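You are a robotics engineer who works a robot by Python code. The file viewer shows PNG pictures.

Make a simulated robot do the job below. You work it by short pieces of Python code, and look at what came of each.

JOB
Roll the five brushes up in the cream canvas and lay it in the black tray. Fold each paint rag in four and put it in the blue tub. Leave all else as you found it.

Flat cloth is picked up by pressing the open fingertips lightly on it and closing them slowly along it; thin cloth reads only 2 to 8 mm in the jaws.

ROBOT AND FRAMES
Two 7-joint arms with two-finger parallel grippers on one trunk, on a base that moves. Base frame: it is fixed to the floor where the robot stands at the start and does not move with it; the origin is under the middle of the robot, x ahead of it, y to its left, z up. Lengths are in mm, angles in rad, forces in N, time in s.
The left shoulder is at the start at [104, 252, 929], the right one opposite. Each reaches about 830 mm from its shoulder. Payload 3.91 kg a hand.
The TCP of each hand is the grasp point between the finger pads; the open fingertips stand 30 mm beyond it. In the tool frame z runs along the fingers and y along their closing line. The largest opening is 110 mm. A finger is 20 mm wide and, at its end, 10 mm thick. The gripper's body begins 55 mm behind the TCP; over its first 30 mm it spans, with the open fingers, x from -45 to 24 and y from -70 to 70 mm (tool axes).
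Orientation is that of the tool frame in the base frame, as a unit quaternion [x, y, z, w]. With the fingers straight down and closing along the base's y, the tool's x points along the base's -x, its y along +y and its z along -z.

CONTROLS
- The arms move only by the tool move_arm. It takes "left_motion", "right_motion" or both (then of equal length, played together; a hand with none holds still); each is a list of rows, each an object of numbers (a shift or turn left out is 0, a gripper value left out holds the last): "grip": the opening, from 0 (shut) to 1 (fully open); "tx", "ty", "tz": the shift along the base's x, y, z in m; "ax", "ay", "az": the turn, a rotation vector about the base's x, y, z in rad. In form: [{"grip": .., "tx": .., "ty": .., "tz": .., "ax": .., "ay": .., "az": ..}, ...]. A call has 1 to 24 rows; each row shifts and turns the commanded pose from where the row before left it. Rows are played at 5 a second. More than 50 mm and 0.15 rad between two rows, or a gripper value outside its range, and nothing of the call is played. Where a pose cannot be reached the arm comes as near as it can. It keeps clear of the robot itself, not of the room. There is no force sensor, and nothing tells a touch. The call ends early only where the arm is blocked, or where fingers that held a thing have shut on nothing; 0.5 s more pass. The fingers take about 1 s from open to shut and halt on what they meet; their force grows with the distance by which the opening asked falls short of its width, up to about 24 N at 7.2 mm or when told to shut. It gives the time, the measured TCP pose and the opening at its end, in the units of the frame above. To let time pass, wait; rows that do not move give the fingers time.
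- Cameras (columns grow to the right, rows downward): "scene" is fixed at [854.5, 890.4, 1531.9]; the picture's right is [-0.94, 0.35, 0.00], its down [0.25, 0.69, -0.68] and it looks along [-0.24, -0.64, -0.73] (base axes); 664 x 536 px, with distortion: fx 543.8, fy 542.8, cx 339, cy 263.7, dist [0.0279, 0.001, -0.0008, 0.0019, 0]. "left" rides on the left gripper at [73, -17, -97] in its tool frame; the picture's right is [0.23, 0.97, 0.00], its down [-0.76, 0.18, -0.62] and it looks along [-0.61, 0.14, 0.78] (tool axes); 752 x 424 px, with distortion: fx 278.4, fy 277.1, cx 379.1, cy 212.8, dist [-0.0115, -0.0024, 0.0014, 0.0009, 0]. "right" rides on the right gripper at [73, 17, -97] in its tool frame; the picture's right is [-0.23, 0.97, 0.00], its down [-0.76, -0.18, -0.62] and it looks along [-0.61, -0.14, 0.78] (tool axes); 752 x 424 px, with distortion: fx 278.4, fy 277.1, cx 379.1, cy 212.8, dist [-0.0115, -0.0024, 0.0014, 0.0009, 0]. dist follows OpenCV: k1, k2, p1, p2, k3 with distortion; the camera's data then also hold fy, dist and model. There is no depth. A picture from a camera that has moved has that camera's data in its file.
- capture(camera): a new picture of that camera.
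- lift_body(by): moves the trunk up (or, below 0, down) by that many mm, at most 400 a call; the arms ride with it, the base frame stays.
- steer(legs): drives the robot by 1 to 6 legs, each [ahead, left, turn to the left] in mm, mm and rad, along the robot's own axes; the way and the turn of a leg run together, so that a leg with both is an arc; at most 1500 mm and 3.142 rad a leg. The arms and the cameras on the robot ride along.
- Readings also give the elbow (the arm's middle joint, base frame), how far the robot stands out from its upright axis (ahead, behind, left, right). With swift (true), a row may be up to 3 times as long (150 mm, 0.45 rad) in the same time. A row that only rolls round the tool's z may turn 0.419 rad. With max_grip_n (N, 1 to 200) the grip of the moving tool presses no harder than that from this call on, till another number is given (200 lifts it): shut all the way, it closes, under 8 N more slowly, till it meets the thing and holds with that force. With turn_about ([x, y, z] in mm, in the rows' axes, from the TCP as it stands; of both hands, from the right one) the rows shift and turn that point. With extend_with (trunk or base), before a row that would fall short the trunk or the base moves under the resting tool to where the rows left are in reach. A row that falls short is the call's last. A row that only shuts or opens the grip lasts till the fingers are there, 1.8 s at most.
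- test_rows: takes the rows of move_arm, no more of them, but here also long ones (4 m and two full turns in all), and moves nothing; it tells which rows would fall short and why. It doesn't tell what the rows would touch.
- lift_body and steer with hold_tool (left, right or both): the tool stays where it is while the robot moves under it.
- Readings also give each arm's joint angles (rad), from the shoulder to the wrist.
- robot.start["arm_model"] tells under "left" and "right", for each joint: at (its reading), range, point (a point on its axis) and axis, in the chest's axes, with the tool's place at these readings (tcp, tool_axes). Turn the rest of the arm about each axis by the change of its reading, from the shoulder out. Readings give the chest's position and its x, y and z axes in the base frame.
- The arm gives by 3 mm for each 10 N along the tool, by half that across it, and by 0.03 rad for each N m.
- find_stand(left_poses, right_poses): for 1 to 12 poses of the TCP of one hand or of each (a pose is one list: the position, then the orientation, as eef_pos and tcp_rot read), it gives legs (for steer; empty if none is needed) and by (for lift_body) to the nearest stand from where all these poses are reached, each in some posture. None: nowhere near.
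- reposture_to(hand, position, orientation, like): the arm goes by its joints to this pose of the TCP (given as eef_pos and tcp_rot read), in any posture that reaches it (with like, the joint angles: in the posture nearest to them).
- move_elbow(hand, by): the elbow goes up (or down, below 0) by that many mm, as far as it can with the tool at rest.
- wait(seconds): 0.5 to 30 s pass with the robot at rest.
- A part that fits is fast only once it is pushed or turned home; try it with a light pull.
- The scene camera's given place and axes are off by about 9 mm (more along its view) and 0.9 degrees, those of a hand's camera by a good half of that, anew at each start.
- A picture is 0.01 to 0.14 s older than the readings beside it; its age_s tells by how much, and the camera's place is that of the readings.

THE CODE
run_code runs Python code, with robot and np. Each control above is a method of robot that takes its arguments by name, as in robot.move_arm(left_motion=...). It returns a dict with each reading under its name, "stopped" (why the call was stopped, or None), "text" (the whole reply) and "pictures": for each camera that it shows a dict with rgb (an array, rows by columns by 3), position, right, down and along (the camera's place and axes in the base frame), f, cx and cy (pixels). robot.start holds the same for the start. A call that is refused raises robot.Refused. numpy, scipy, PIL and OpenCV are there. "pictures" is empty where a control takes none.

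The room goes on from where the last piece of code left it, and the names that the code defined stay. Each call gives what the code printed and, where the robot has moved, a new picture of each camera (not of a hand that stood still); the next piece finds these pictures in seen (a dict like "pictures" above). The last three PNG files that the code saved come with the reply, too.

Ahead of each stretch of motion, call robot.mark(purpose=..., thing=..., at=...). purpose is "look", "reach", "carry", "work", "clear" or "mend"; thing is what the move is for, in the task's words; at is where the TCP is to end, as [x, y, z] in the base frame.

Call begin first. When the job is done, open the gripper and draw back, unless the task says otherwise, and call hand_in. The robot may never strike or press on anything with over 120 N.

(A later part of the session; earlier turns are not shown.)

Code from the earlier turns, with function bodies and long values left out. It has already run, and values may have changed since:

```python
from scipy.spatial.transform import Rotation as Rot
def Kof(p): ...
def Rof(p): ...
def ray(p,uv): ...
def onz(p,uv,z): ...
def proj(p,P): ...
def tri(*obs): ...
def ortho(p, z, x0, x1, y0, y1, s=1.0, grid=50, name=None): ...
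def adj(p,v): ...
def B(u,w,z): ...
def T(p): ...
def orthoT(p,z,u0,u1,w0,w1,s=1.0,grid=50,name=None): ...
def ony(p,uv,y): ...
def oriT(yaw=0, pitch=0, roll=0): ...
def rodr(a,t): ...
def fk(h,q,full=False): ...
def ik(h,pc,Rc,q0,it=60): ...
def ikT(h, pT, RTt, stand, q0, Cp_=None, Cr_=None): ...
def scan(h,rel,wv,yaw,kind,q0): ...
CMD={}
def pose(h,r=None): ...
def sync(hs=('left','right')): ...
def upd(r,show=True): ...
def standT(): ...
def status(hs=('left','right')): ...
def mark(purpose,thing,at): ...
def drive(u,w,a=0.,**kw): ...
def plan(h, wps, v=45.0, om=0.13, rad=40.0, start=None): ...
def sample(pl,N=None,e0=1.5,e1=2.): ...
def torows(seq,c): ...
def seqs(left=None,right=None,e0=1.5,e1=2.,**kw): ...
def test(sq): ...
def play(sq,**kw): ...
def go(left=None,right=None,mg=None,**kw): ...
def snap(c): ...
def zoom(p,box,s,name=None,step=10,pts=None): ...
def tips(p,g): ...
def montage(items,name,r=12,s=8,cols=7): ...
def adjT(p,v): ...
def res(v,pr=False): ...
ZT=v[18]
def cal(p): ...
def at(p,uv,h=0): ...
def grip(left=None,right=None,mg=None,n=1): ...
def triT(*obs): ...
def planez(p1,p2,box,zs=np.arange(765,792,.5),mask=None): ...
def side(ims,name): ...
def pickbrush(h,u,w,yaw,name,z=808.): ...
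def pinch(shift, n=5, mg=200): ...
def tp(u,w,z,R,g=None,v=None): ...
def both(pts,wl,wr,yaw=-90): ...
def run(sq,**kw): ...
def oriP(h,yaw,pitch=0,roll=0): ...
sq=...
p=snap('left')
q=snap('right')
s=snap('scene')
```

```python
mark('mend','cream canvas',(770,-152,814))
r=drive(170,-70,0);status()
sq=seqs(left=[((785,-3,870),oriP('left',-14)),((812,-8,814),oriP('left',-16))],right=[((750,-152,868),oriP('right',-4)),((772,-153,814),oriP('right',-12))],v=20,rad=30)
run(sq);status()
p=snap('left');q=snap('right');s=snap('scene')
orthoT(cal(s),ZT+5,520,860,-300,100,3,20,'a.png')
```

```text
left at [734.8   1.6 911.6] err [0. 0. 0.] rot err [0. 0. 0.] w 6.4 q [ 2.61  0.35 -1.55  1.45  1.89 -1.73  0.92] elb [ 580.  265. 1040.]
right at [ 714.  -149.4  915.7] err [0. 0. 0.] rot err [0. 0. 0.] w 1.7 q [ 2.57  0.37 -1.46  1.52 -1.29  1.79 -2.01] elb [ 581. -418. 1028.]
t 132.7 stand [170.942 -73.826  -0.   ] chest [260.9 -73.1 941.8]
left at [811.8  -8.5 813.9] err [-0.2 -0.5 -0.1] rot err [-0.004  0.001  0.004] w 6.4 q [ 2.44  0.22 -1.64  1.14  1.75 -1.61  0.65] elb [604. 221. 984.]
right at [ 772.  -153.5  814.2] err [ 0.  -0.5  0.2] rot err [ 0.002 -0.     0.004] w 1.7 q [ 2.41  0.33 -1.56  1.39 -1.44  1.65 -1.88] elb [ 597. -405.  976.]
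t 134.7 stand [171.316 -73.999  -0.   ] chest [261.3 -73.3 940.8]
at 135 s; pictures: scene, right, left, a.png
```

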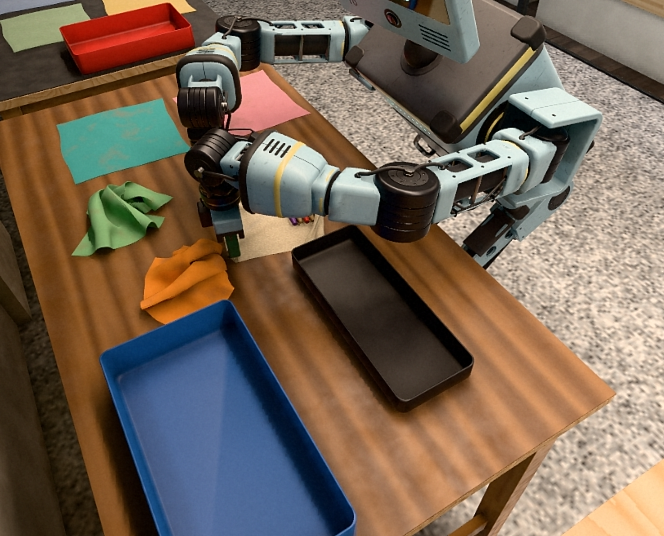

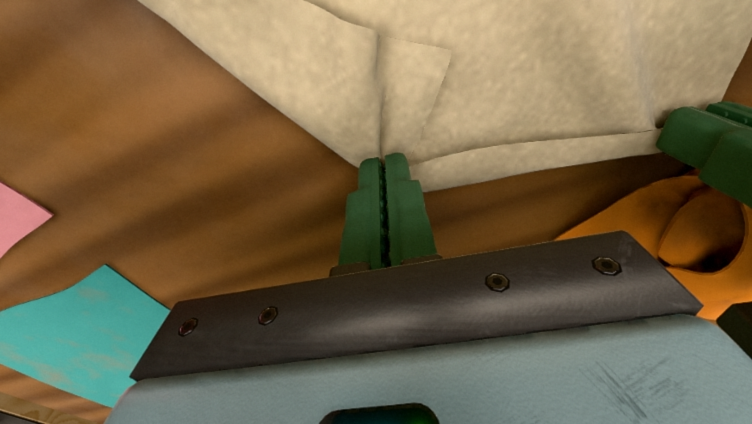

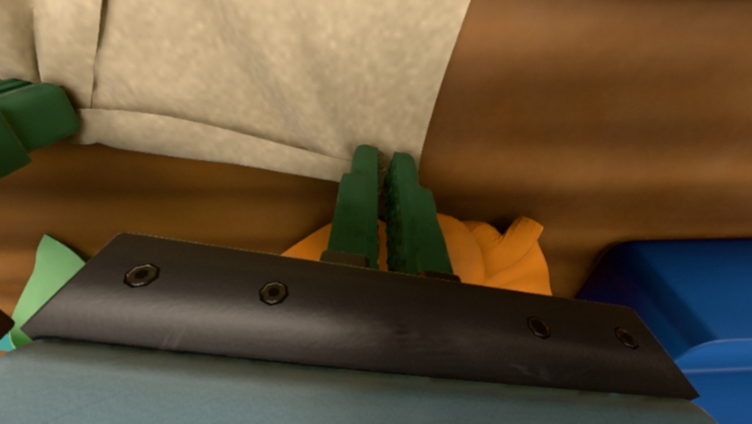

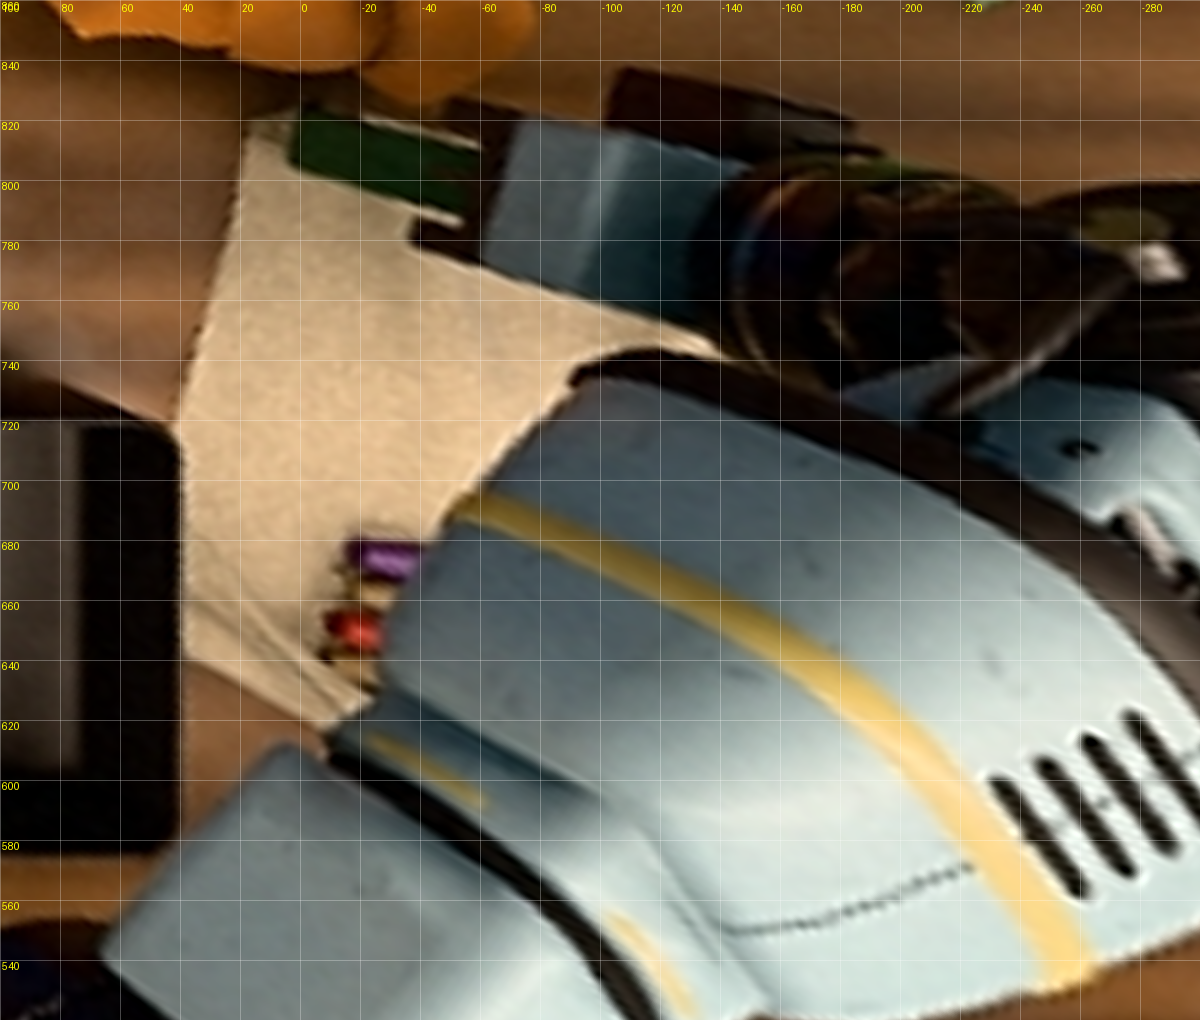

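```python
orthoT(cal(q),ZT+3,640,860,-280,60,3.6,20,'c.png')
mark('mend','cream canvas',(612,-108,870))
CMD['right'][2]=2;grip(right=20,n=2)
sq=seqs(right=[((770,-156,850),None,30),((690,-150,880),None,60),((612,-108,870),oriP('right',-11),90)],v=30,rad=30)
run(sq);status()
q=snap('right');s=snap('scene')
orthoT(cal(q),ZT+10,540,800,-280,100,3.6,20,'a.png')
```

```text
left at [811.7  -8.3 814.2] err [-0.3 -0.3  0.2] rot err [-0.003 -0.002  0.004] w 6.4 q [ 2.43  0.22 -1.64  1.14  1.74 -1.6   0.65] elb [604. 222. 986.]
right at [ 612.4 -107.7  870.2] err [0.4 0.3 0.2] rot err [-0.005 -0.003  0.003] w 90.7 q [ 2.54  0.35 -1.48  1.9  -1.26  1.67 -1.38] elb [ 585. -412. 1023.]
t 143.1 stand [171.414 -74.018  -0.   ] chest [260.4 -73.3 943.8]
at 143 s; pictures: scene, right, c.png, a.png
```

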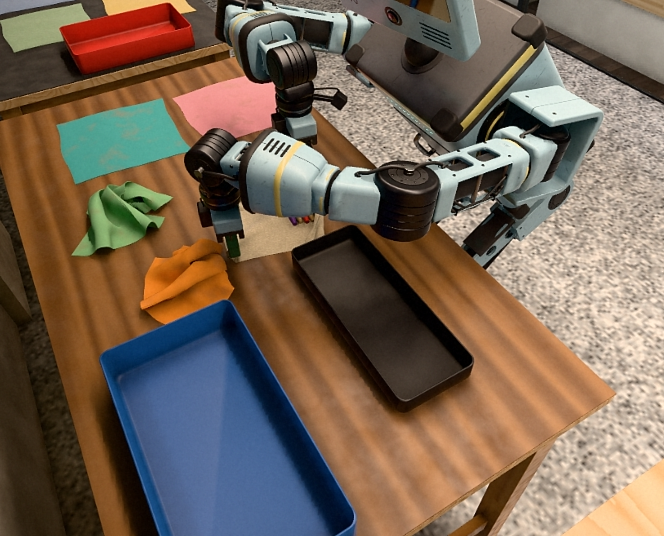

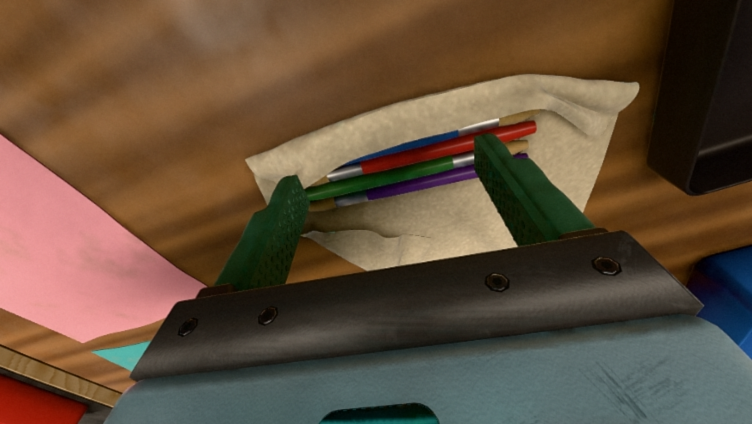

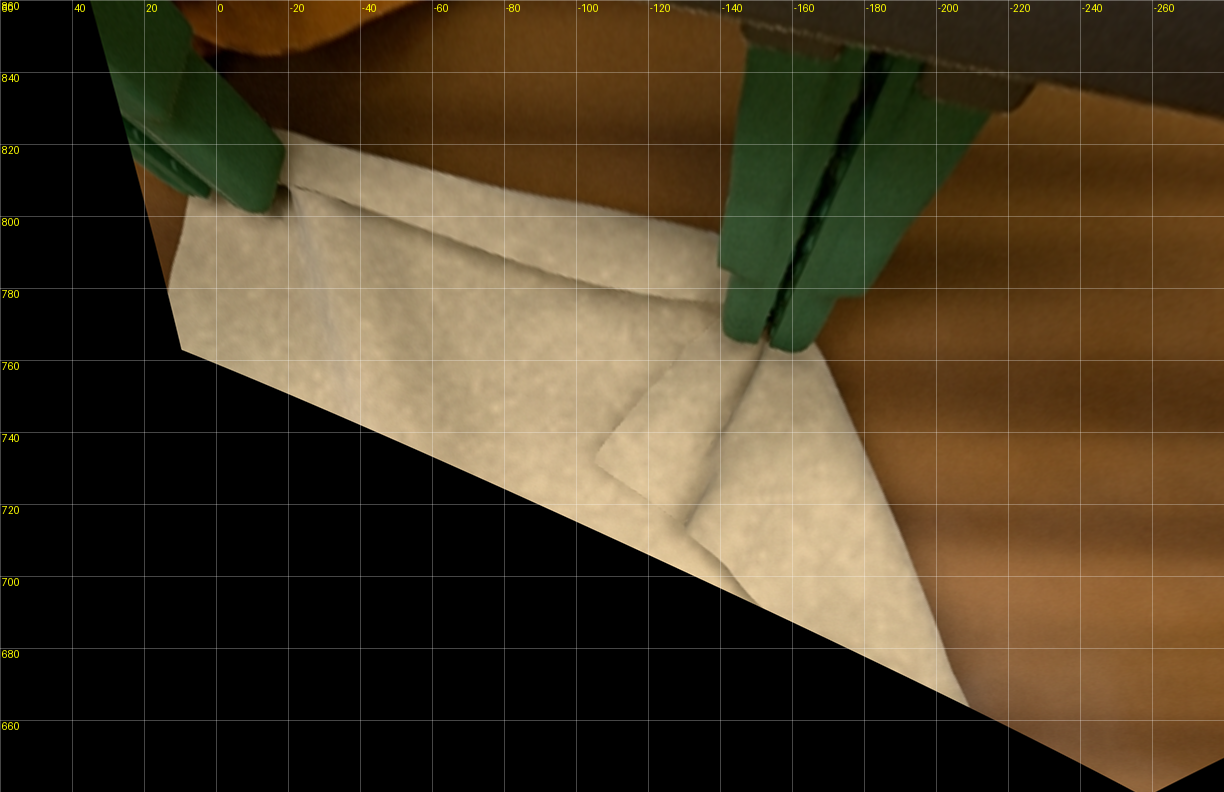

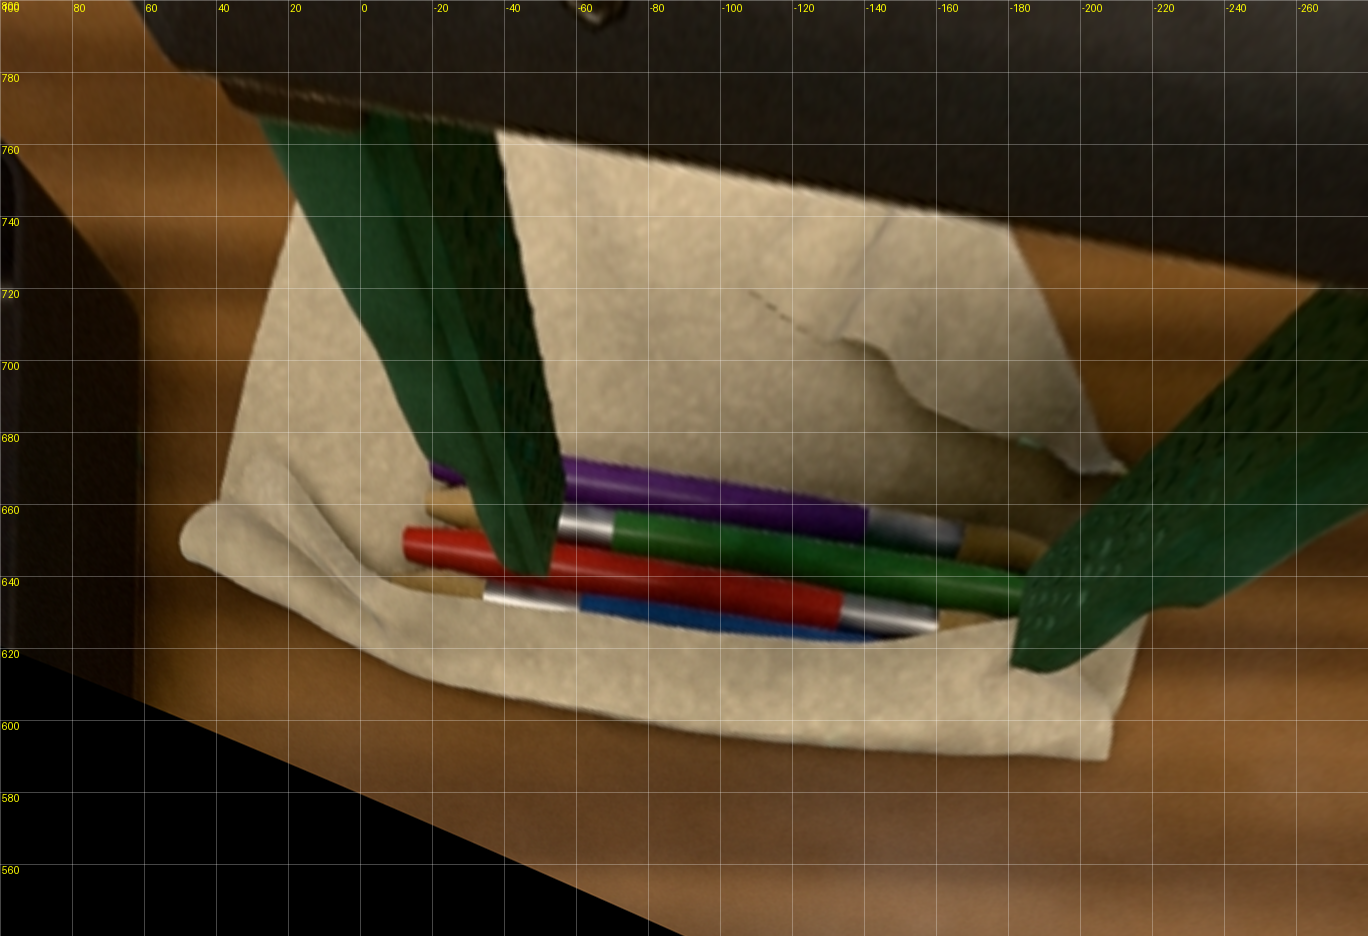

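```python
mark('mend','cream canvas',(613,-104,820))
run(seqs(right=[((613,-104,835),oriP('right',-8),90),((613,-104,820),None,None,6)],v=20,rad=5));status(['right'])
q=snap('right');orthoT(cal(q),ZT+13,560,740,-260,60,4,20,'a.png')
```

```text
right at [ 613.  -104.1  820.6] err [ 0.  -0.1  0.6] rot err [-0.005 -0.001  0.   ] w 87.6 q [ 2.45  0.35 -1.53  1.94 -1.36  1.61 -1.4 ] elb [ 592. -410.  994.]
t 144.9 stand [171.414 -74.018  -0.   ] chest [260.4 -73.3 943.8]
at 145 s; pictures: scene, right, a.png
```

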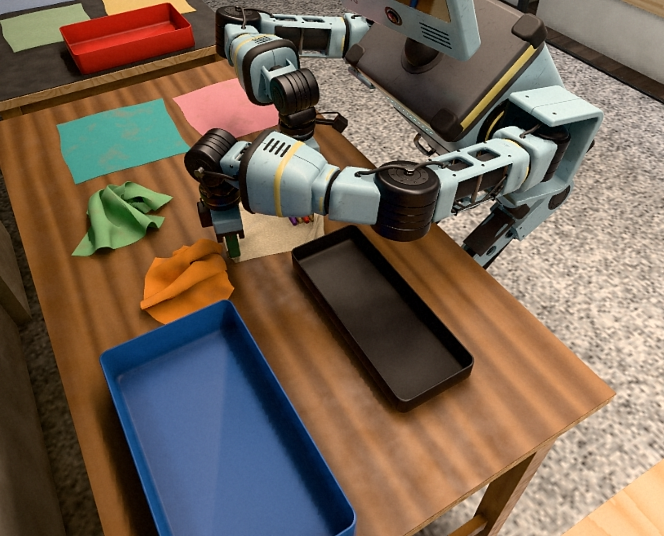

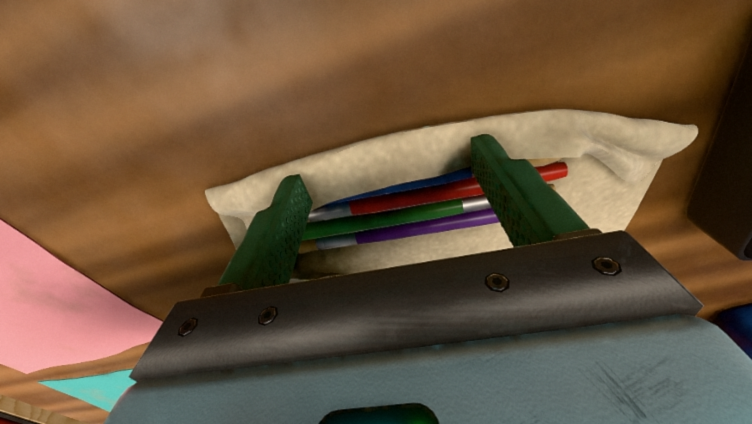

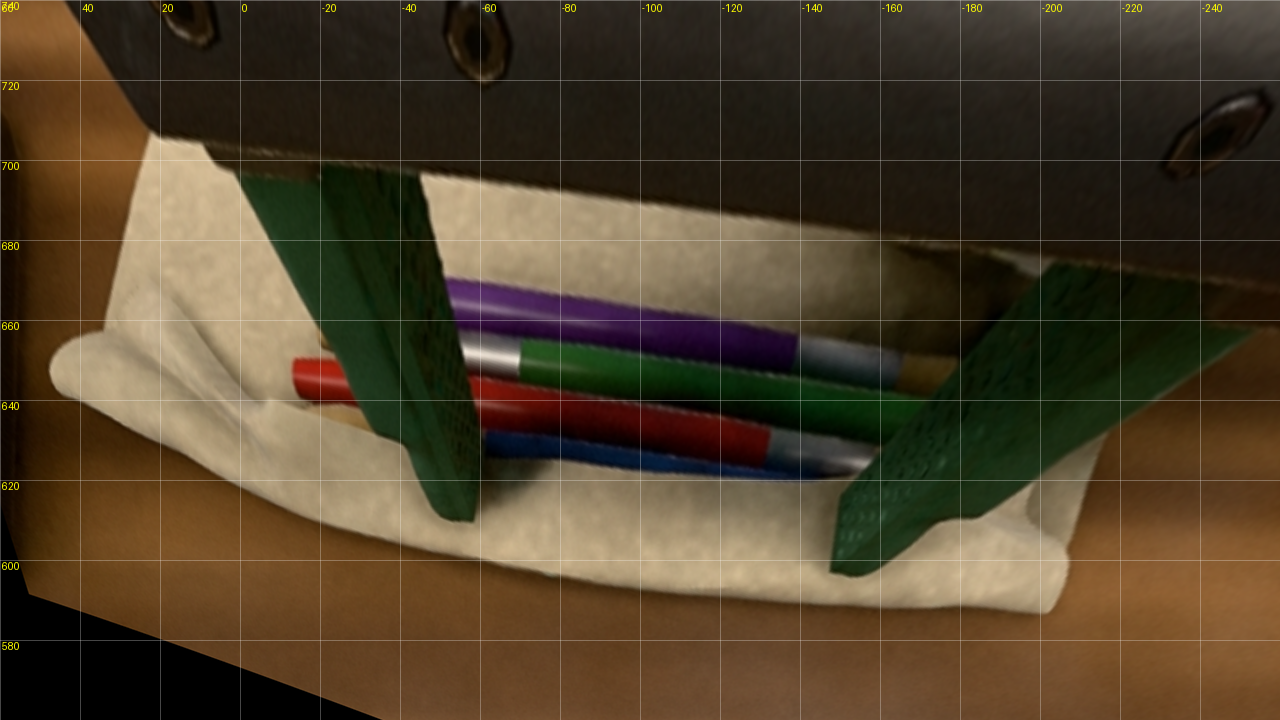

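```python
mark('mend','cream canvas',(662,-111,819))
run(seqs(right=[((615,-104.3,819.3),),((662,-111,819.3),)],v=8,rad=2));status(['right'])
q=snap('right');orthoT(cal(q),ZT+13,580,760,-260,60,4,20,'a.png')
```

```text
right at [ 662.8 -110.8  819.9] err [0.8 0.2 0.6] rot err [-0.006  0.001 -0.002] w 87.6 q [ 2.45  0.34 -1.55  1.78 -1.38  1.62 -1.56] elb [ 593. -410.  990.]
t 147.3 stand [171.414 -74.018  -0.   ] chest [261.  -73.2 942.3]
at 148 s; pictures: scene, right, a.png
```

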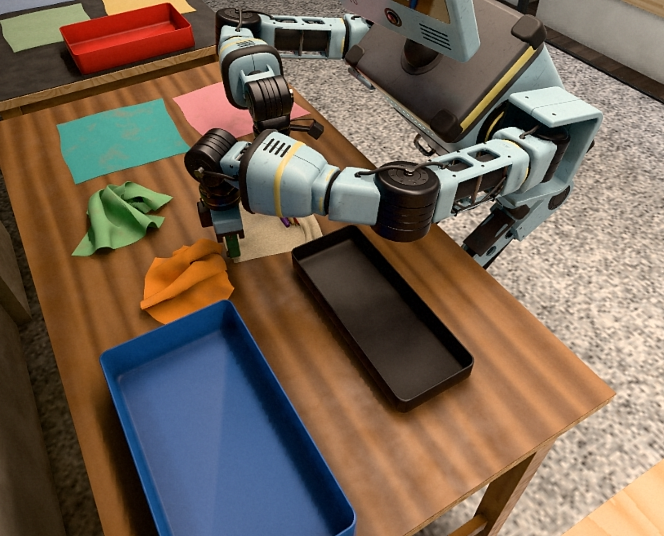

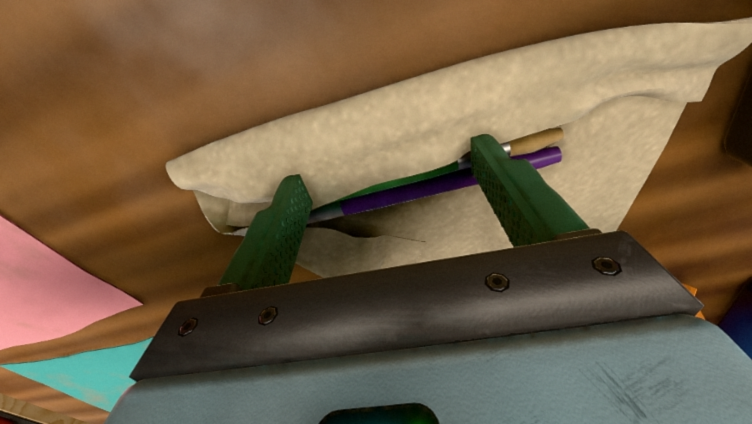

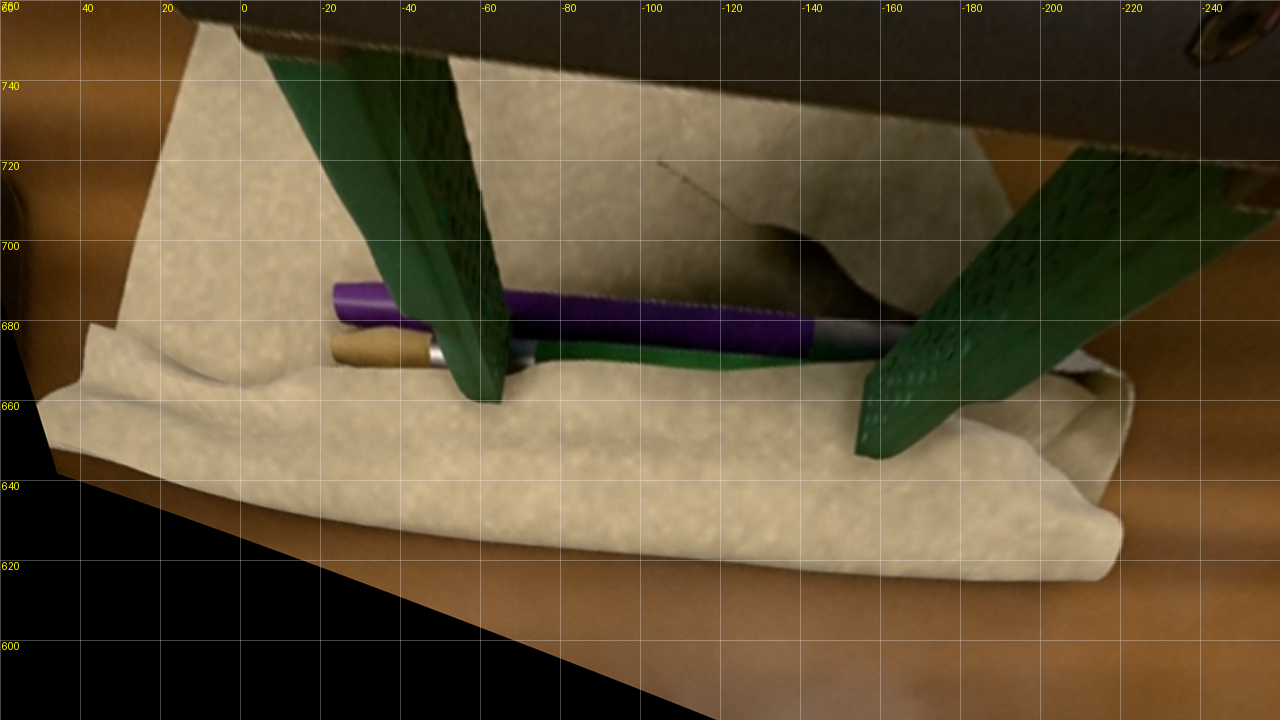

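```python
mark('mend','cream canvas with the brushes',(653,-110,810))
run(seqs(right=[((662,-111,845),None,90),((653,-110,850),oriP('right',-90),82),((653,-110,825),oriP('right',-94.5),82),((653,-110,809.5),None,None,8)],v=25,rad=10));status(['right'])
q=snap('right');orthoT(cal(q),ZT+10,580,760,-260,60,4,20,'b.png')
```

```text
right at [ 653.  -109.7  809.6] err [-0.   0.3  0.1] rot err [-0.003  0.001 -0.001] w 81.8 q [ 2.54  0.34 -1.68  1.82 -1.32  1.5  -0.04] elb [ 587. -410. 1015.]
t 151.2 stand [171.414 -74.018  -0.   ] chest [261.1 -73.2 942. ]
at 151 s; pictures: scene, right, b.png
```

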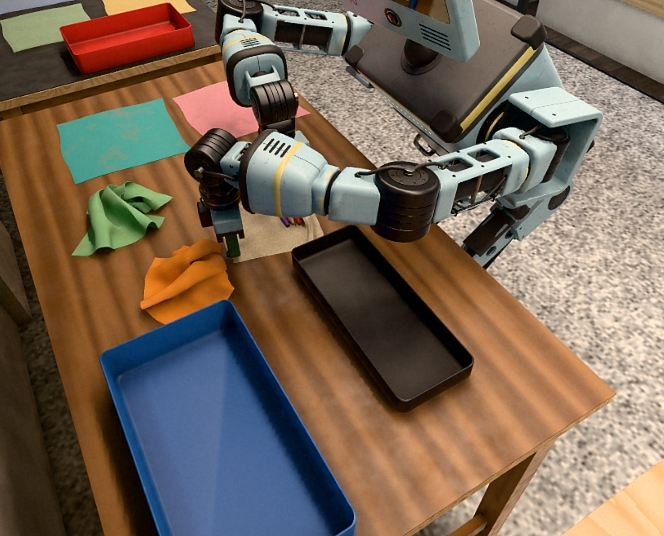

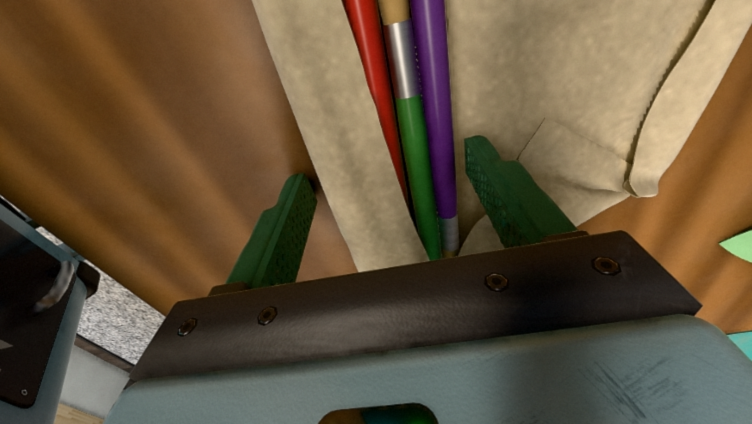

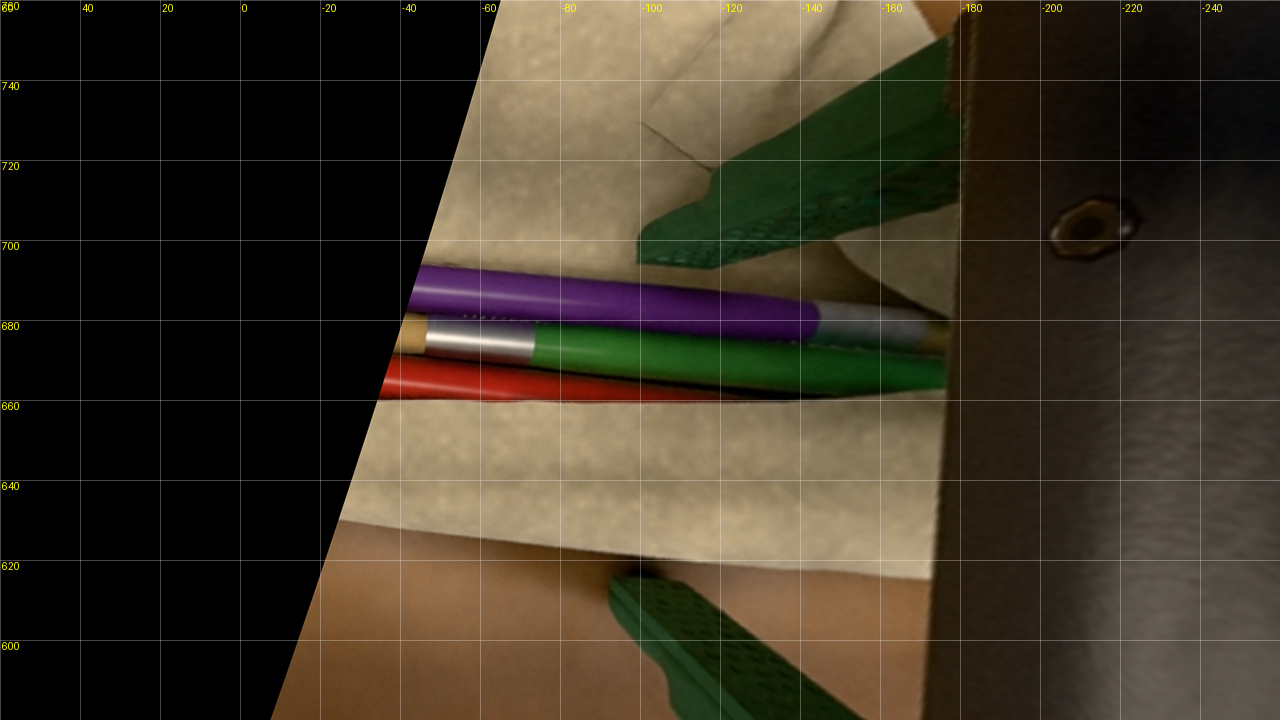

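```python
R=CMD['right'][1]
seq=[[np.array([c,-110-(c-653)*.08,809.5]),R,g] for c,g in [(656,72),(658,64),(656,59),(653.5,54),(651,49),(648.5,44),(646.5,40),(646.5,40)]]
play({'right':seq},max_grip_n=18);status(['right'])
q=snap('right');s=snap('scene');orthoT(cal(q),ZT+15,580,760,-260,60,4,20,'b.png')
```

```text
right at [ 647.1 -109.1  809.7] err [0.6 0.4 0.2] rot err [-0.003  0.001 -0.001] w 58.0 q [ 2.54  0.35 -1.68  1.84 -1.31  1.5  -0.03] elb [ 587. -410. 1015.]
t 153.2 stand [171.414 -74.018  -0.   ] chest [261.2 -73.2 942. ]
at 154 s; pictures: scene, right, b.png
```

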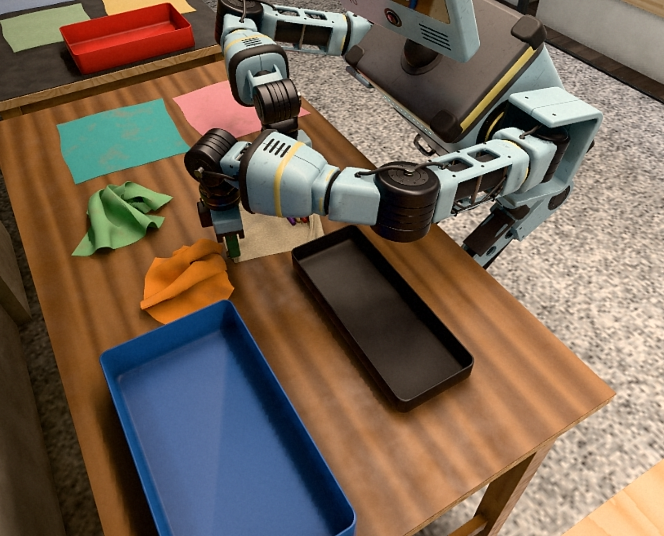

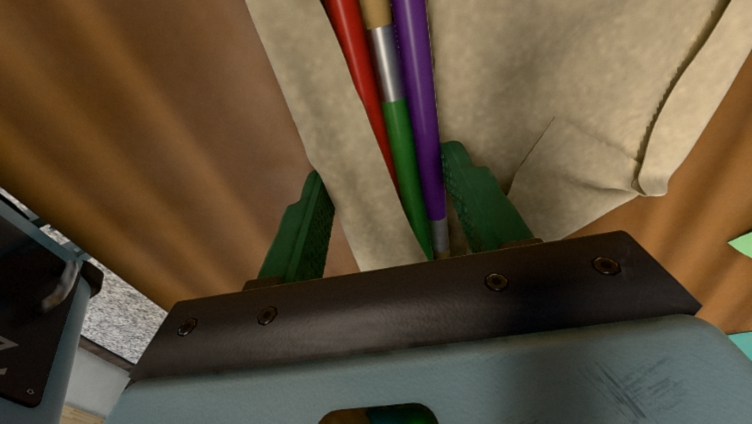

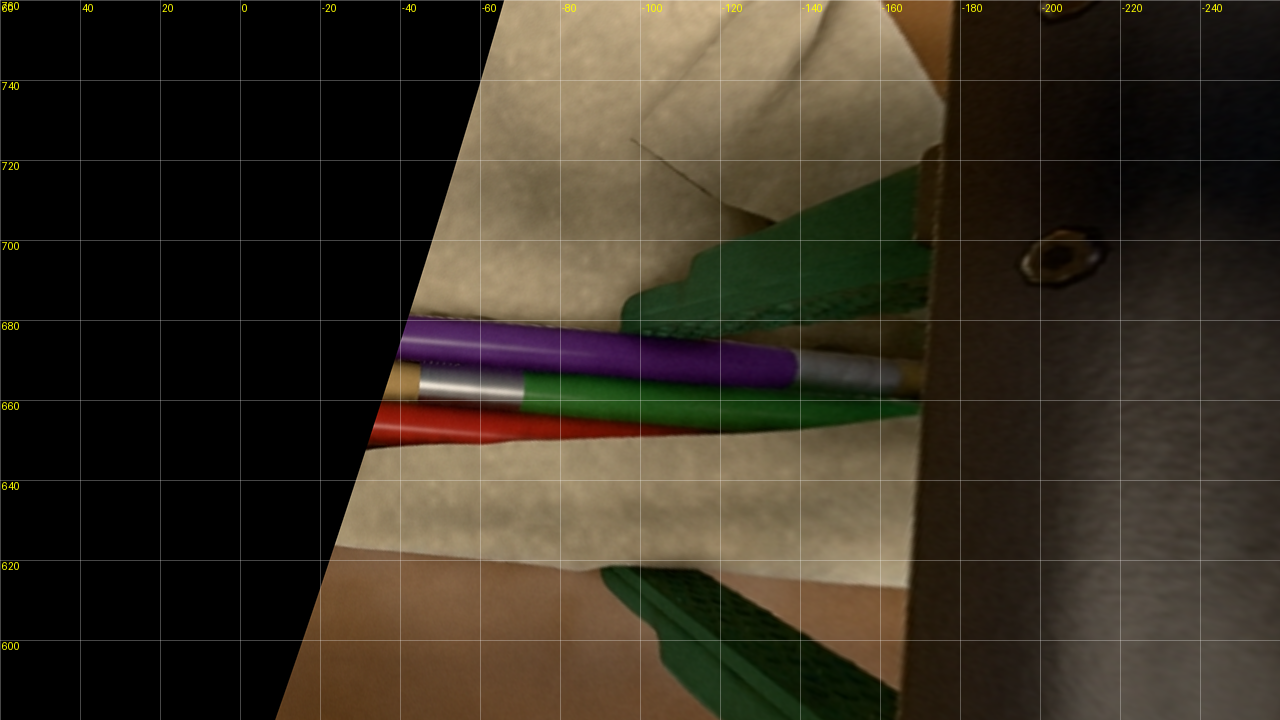

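```python
def oriA(yawa,pitch): return Rot.from_rotvec([0,0,np.radians(yawa)]).as_matrix()@oriT(-90,pitch)
def farpose(c,yawa,pitch,gw,gcmd):
    R=oriA(yawa,pitch);c=np.array(c,float)+[0,0,max(0,10*np.sin(np.radians(pitch)))]
    return [c-gw/2*R[:,1]-30*R[:,2],R,gcmd]
c0=CMD['right'][0]+29*CMD['right'][1][:,1]+[0,0,-30];print(c0)
mark('mend','cream canvas with the brushes',(657,-110,815))
seq=[farpose(c0,-4.5,a,gw,g) for a,gw,g in [(2,58,54),(5,57,53),(8,55,51),(11,52,49),(12,49,47),(12,48,47)]]
run({'right':seq});status(['right'])
q=snap('right');s=snap('scene');orthoT(cal(q),ZT+15,580,760,-260,60,4,20,'b.png')
```

```text
[ 675.411 -111.755  779.449]
right at [ 658.2 -110.3  815.7] err [-0.1  0.1 -0.2] rot err [ 0.002 -0.006  0.   ] w 57.7 q [ 2.49  0.33 -1.64  1.66 -1.16  1.59 -0.17] elb [ 593. -404. 1000.]
t 155.5 stand [171.414 -74.018  -0.   ] chest [261.2 -73.2 942. ]
at 156 s; pictures: scene, right, b.png
```

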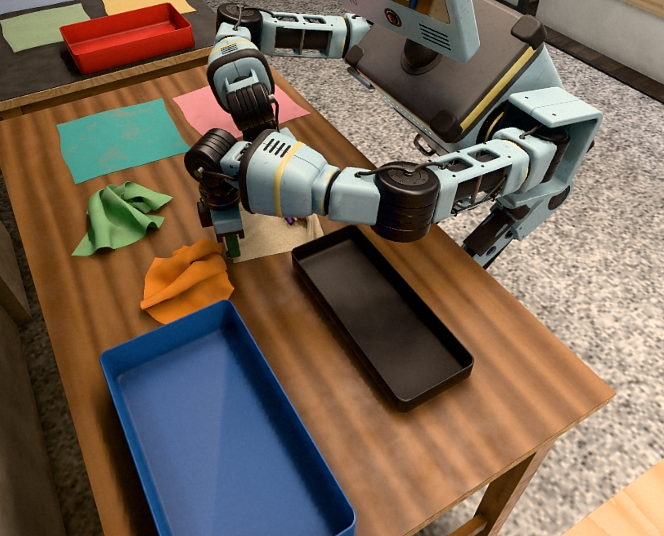

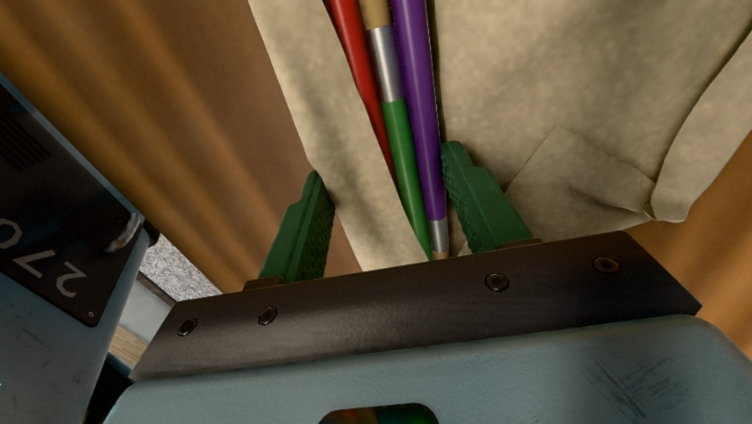

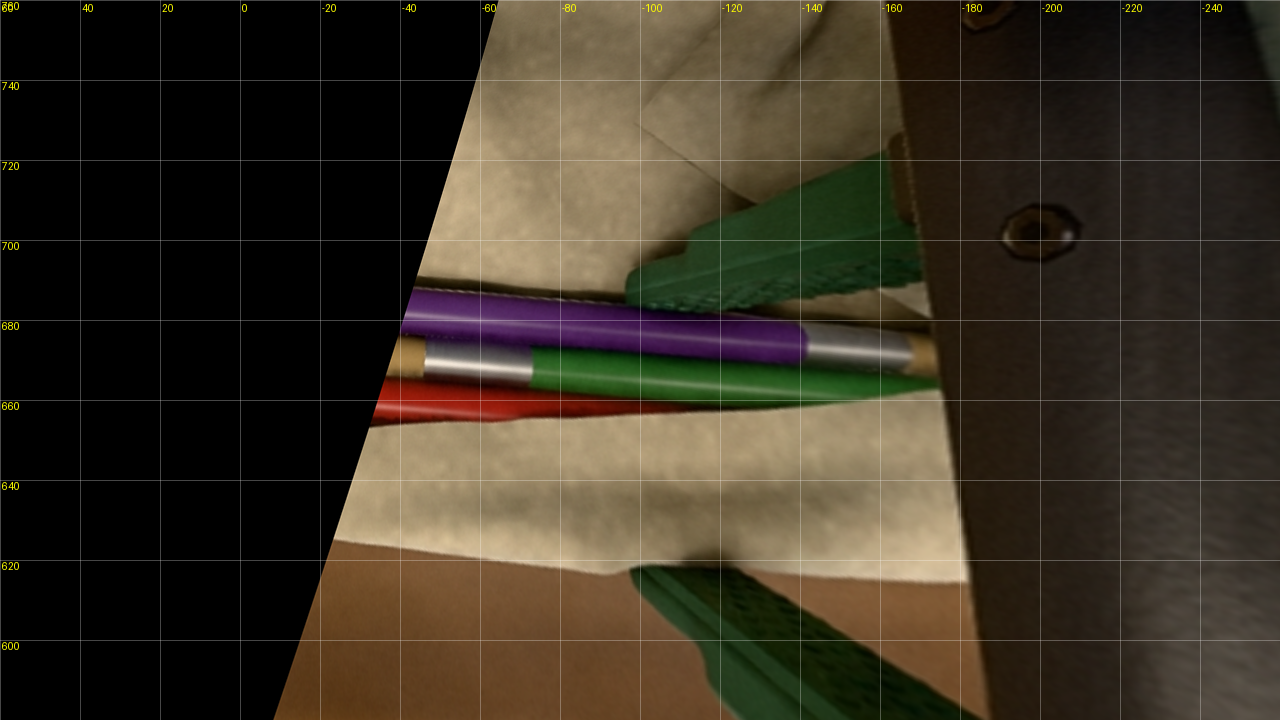

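```python
c1=c0+[4,0,0]
seq=[farpose(c1,-4.5,a,gw,g) for a,gw,g in [(15,57,44),(17,57,44),(17,57,44),(17,57,44)]]
run({'right':seq},max_grip_n=2);status(['right'])
q=snap('right');s=snap('scene');orthoT(cal(q),ZT+15,580,760,-260,60,4,20,'b.png')
```

```text
right at [ 661.1 -109.6  819.2] err [ 0.2  0.7 -0.2] rot err [-0.    -0.003 -0.002] w 59.4 q [ 2.48  0.3  -1.64  1.58 -1.08  1.63 -0.22] elb [ 594. -397.  997.]
t 160.0 stand [171.316 -73.999  -0.   ] chest [260.9 -73.3 942.8]
at 160 s; pictures: scene, right, b.png
```

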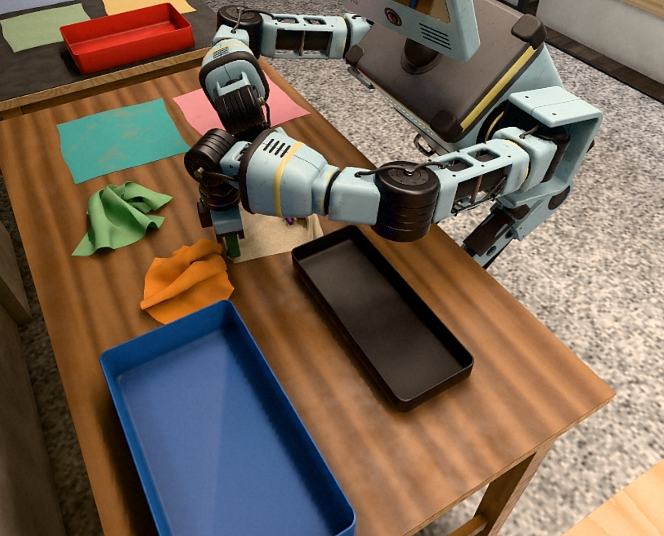

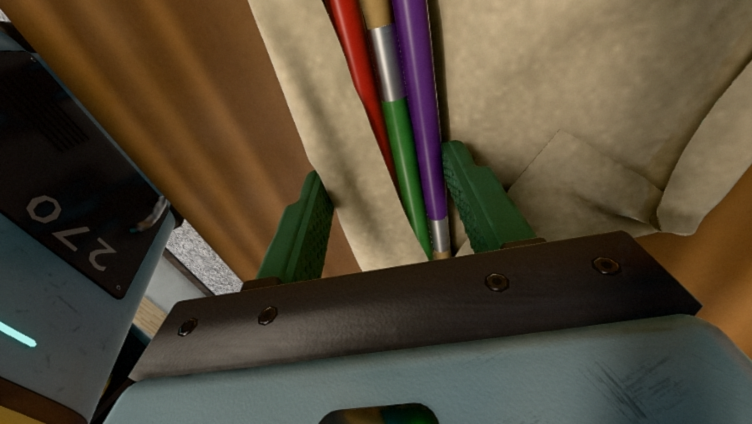

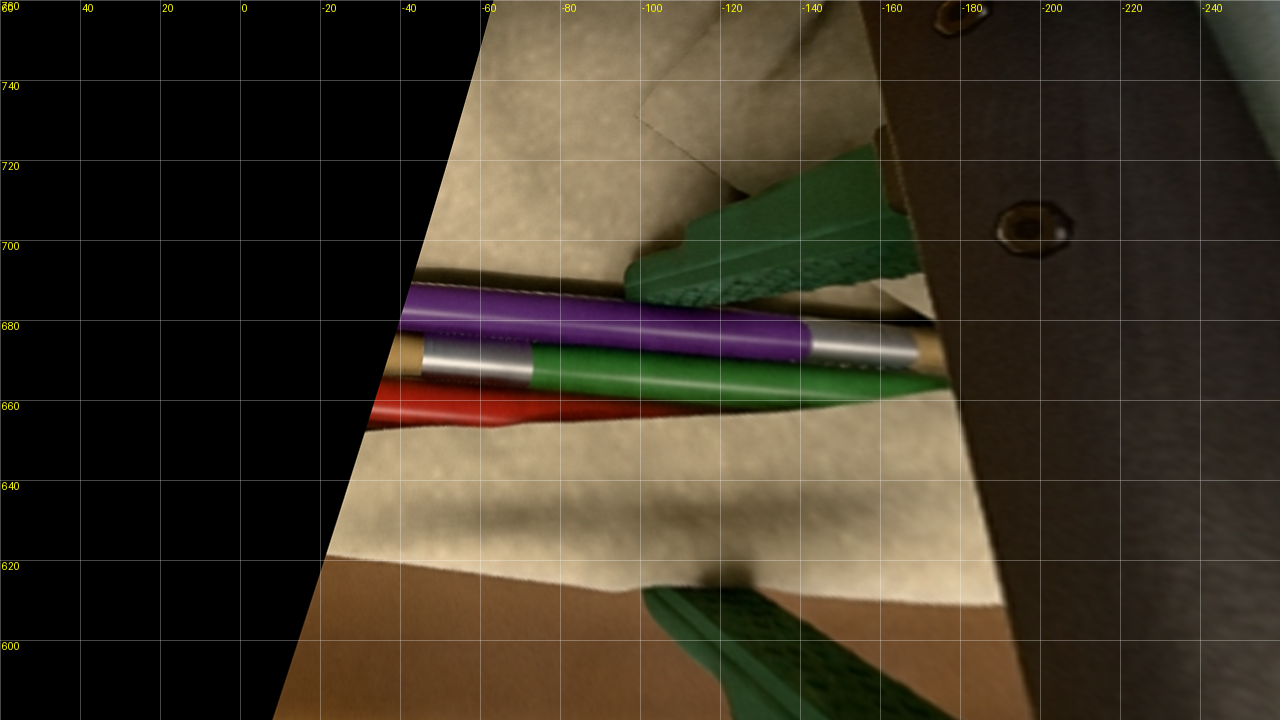

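```python
a=orthoT(cal(q),ZT+3,680,840,-220,-40,5,10,'b.png')
mark('mend','cream canvas',(722,-125,850))
seq=[farpose(c1,-4.5,a,59,44) for a in (13,8,3,0)]+[farpose(c1,-4.5,0,59,g) for g in (64,70)]
run({'right':seq},max_grip_n=200)
sq=seqs(right=[((650,-110,850),None,60),((690,-135,862),oriP('right',-50),40),((722,-128,850),oriP('right',-40),30)],v=25,rad=20)
run(sq);status()
q=snap('right');s=snap('scene');orthoT(cal(q),ZT+3,620,840,-260,20,5,10,'a.png')
```

```text
left at [811.8  -8.1 814. ] err [-0.2 -0.1  0. ] rot err [-0.003 -0.004  0.002] w 6.4 q [ 2.44  0.22 -1.64  1.14  1.75 -1.61  0.65] elb [604. 221. 985.]
right at [ 722.2 -127.8  849.9] err [ 0.2  0.2 -0.1] rot err [-0.002  0.001  0.001] w 31.8 q [ 2.52  0.32 -1.58  1.54 -1.33  1.65 -1.23] elb [ 590. -404. 1010.]
t 165.3 stand [171.335 -73.901  -0.   ] chest [261.  -73.2 941.6]
at 165 s; pictures: scene, right, b.png, a.png
```

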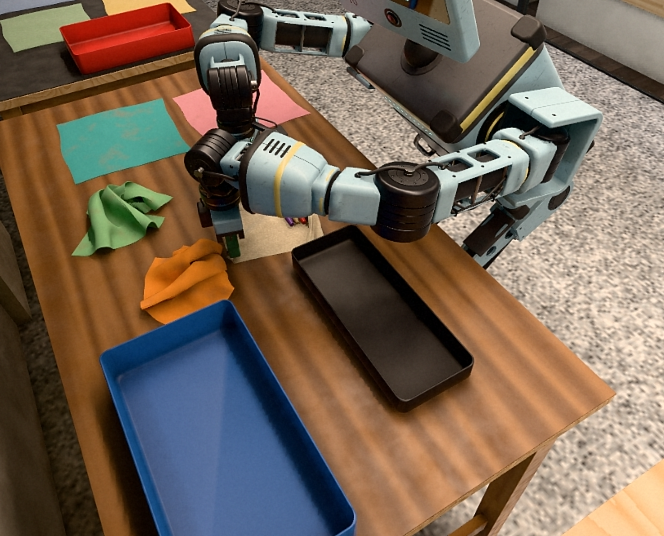

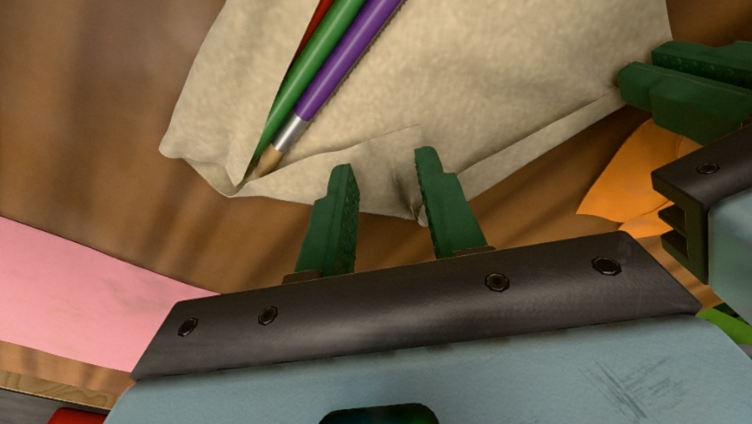

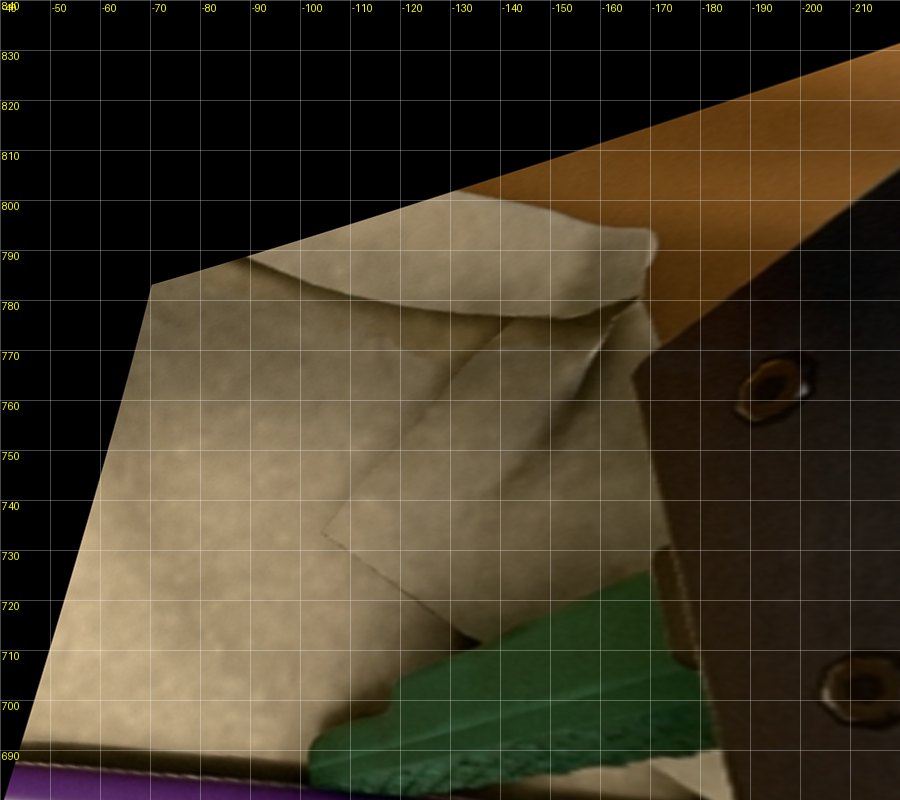

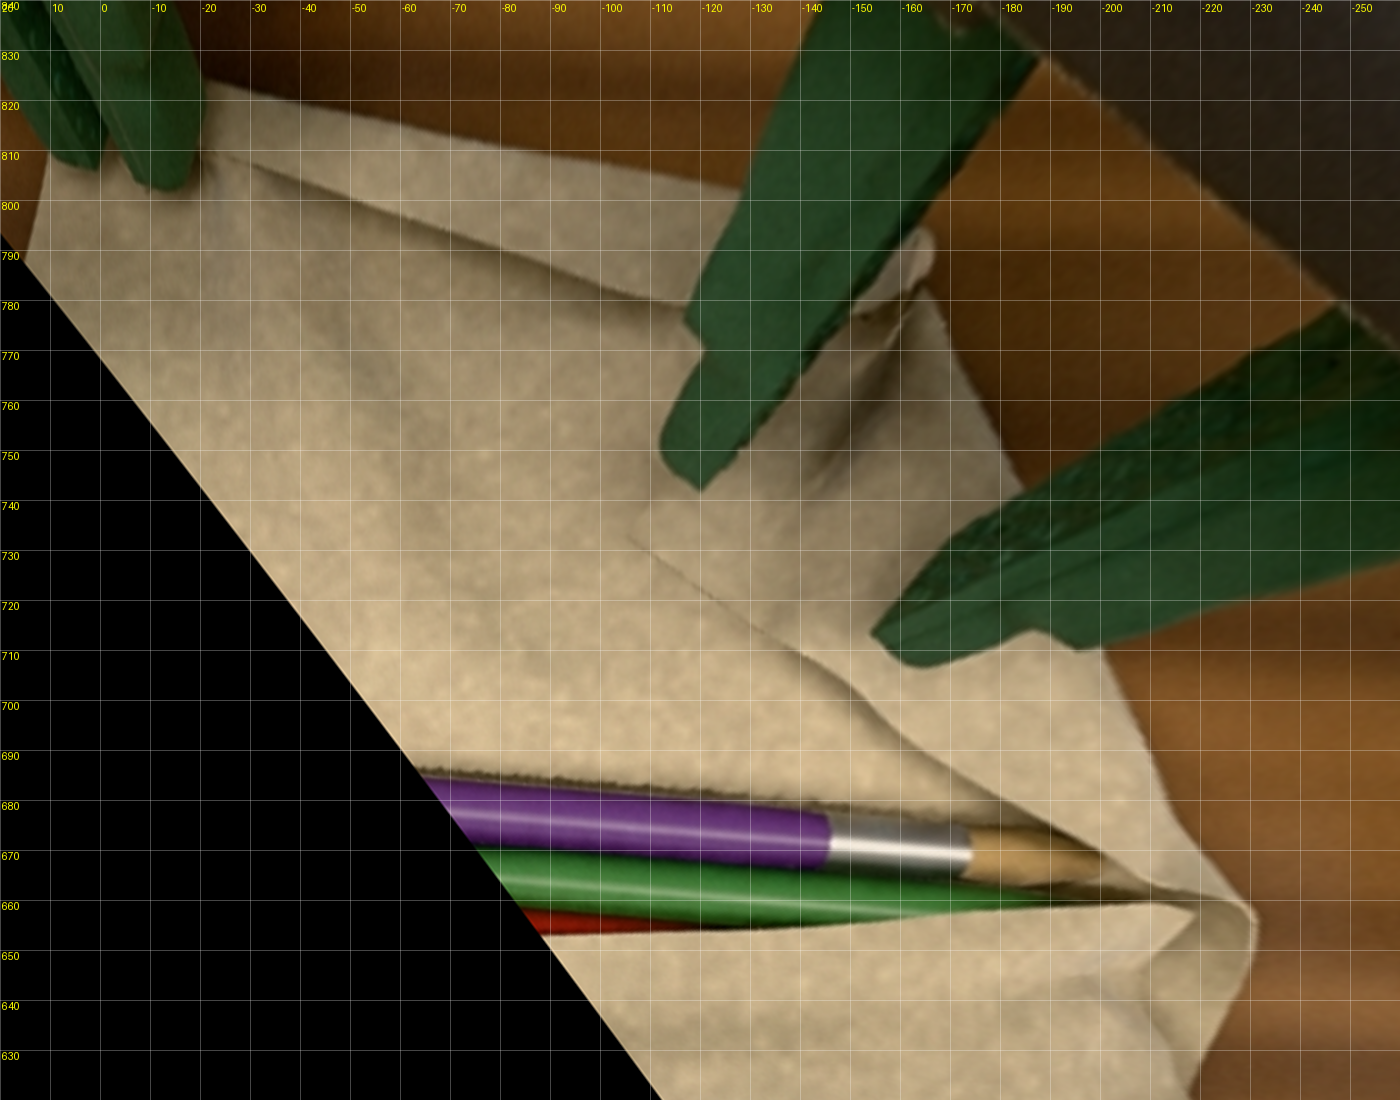

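```python
mark('mend','cream canvas',(745,-125,826))
CMD['left'][2]=6;grip(left=20,n=2)
sq=seqs(left=[((808,-6,845),None,24),((690,70,885),oriP('left',-8),60)],right=[((722,-128,851),),((740,-126,850),oriP('right',-118),26),((745,-125,826),oriP('right',-123),26)],v=30,rad=20)
run(sq);status()
q=snap('right');p=snap('left');orthoT(cal(q),ZT+3,660,840,-220,40,5,10,'a.png')
```

```text
left at [689.6  69.3 885.7] err [-0.4 -0.7  0.7] rot err [ 0.001 -0.002  0.   ] w 59.4 q [ 2.58  0.61 -1.55  1.78  1.88 -1.71  1.06] elb [ 554.  343. 1023.]
right at [ 744.8 -124.5  825.8] err [-0.2  0.5 -0.2] rot err [-0.004 -0.     0.004] w 25.8 q [ 2.54  0.29 -1.71  1.46 -1.3   1.55  0.14] elb [ 591. -392. 1016.]
t 178.8 stand [171.316 -73.999  -0.   ] chest [260.6 -73.4 942.6]
at 179 s; pictures: scene, right, left, a.png
```

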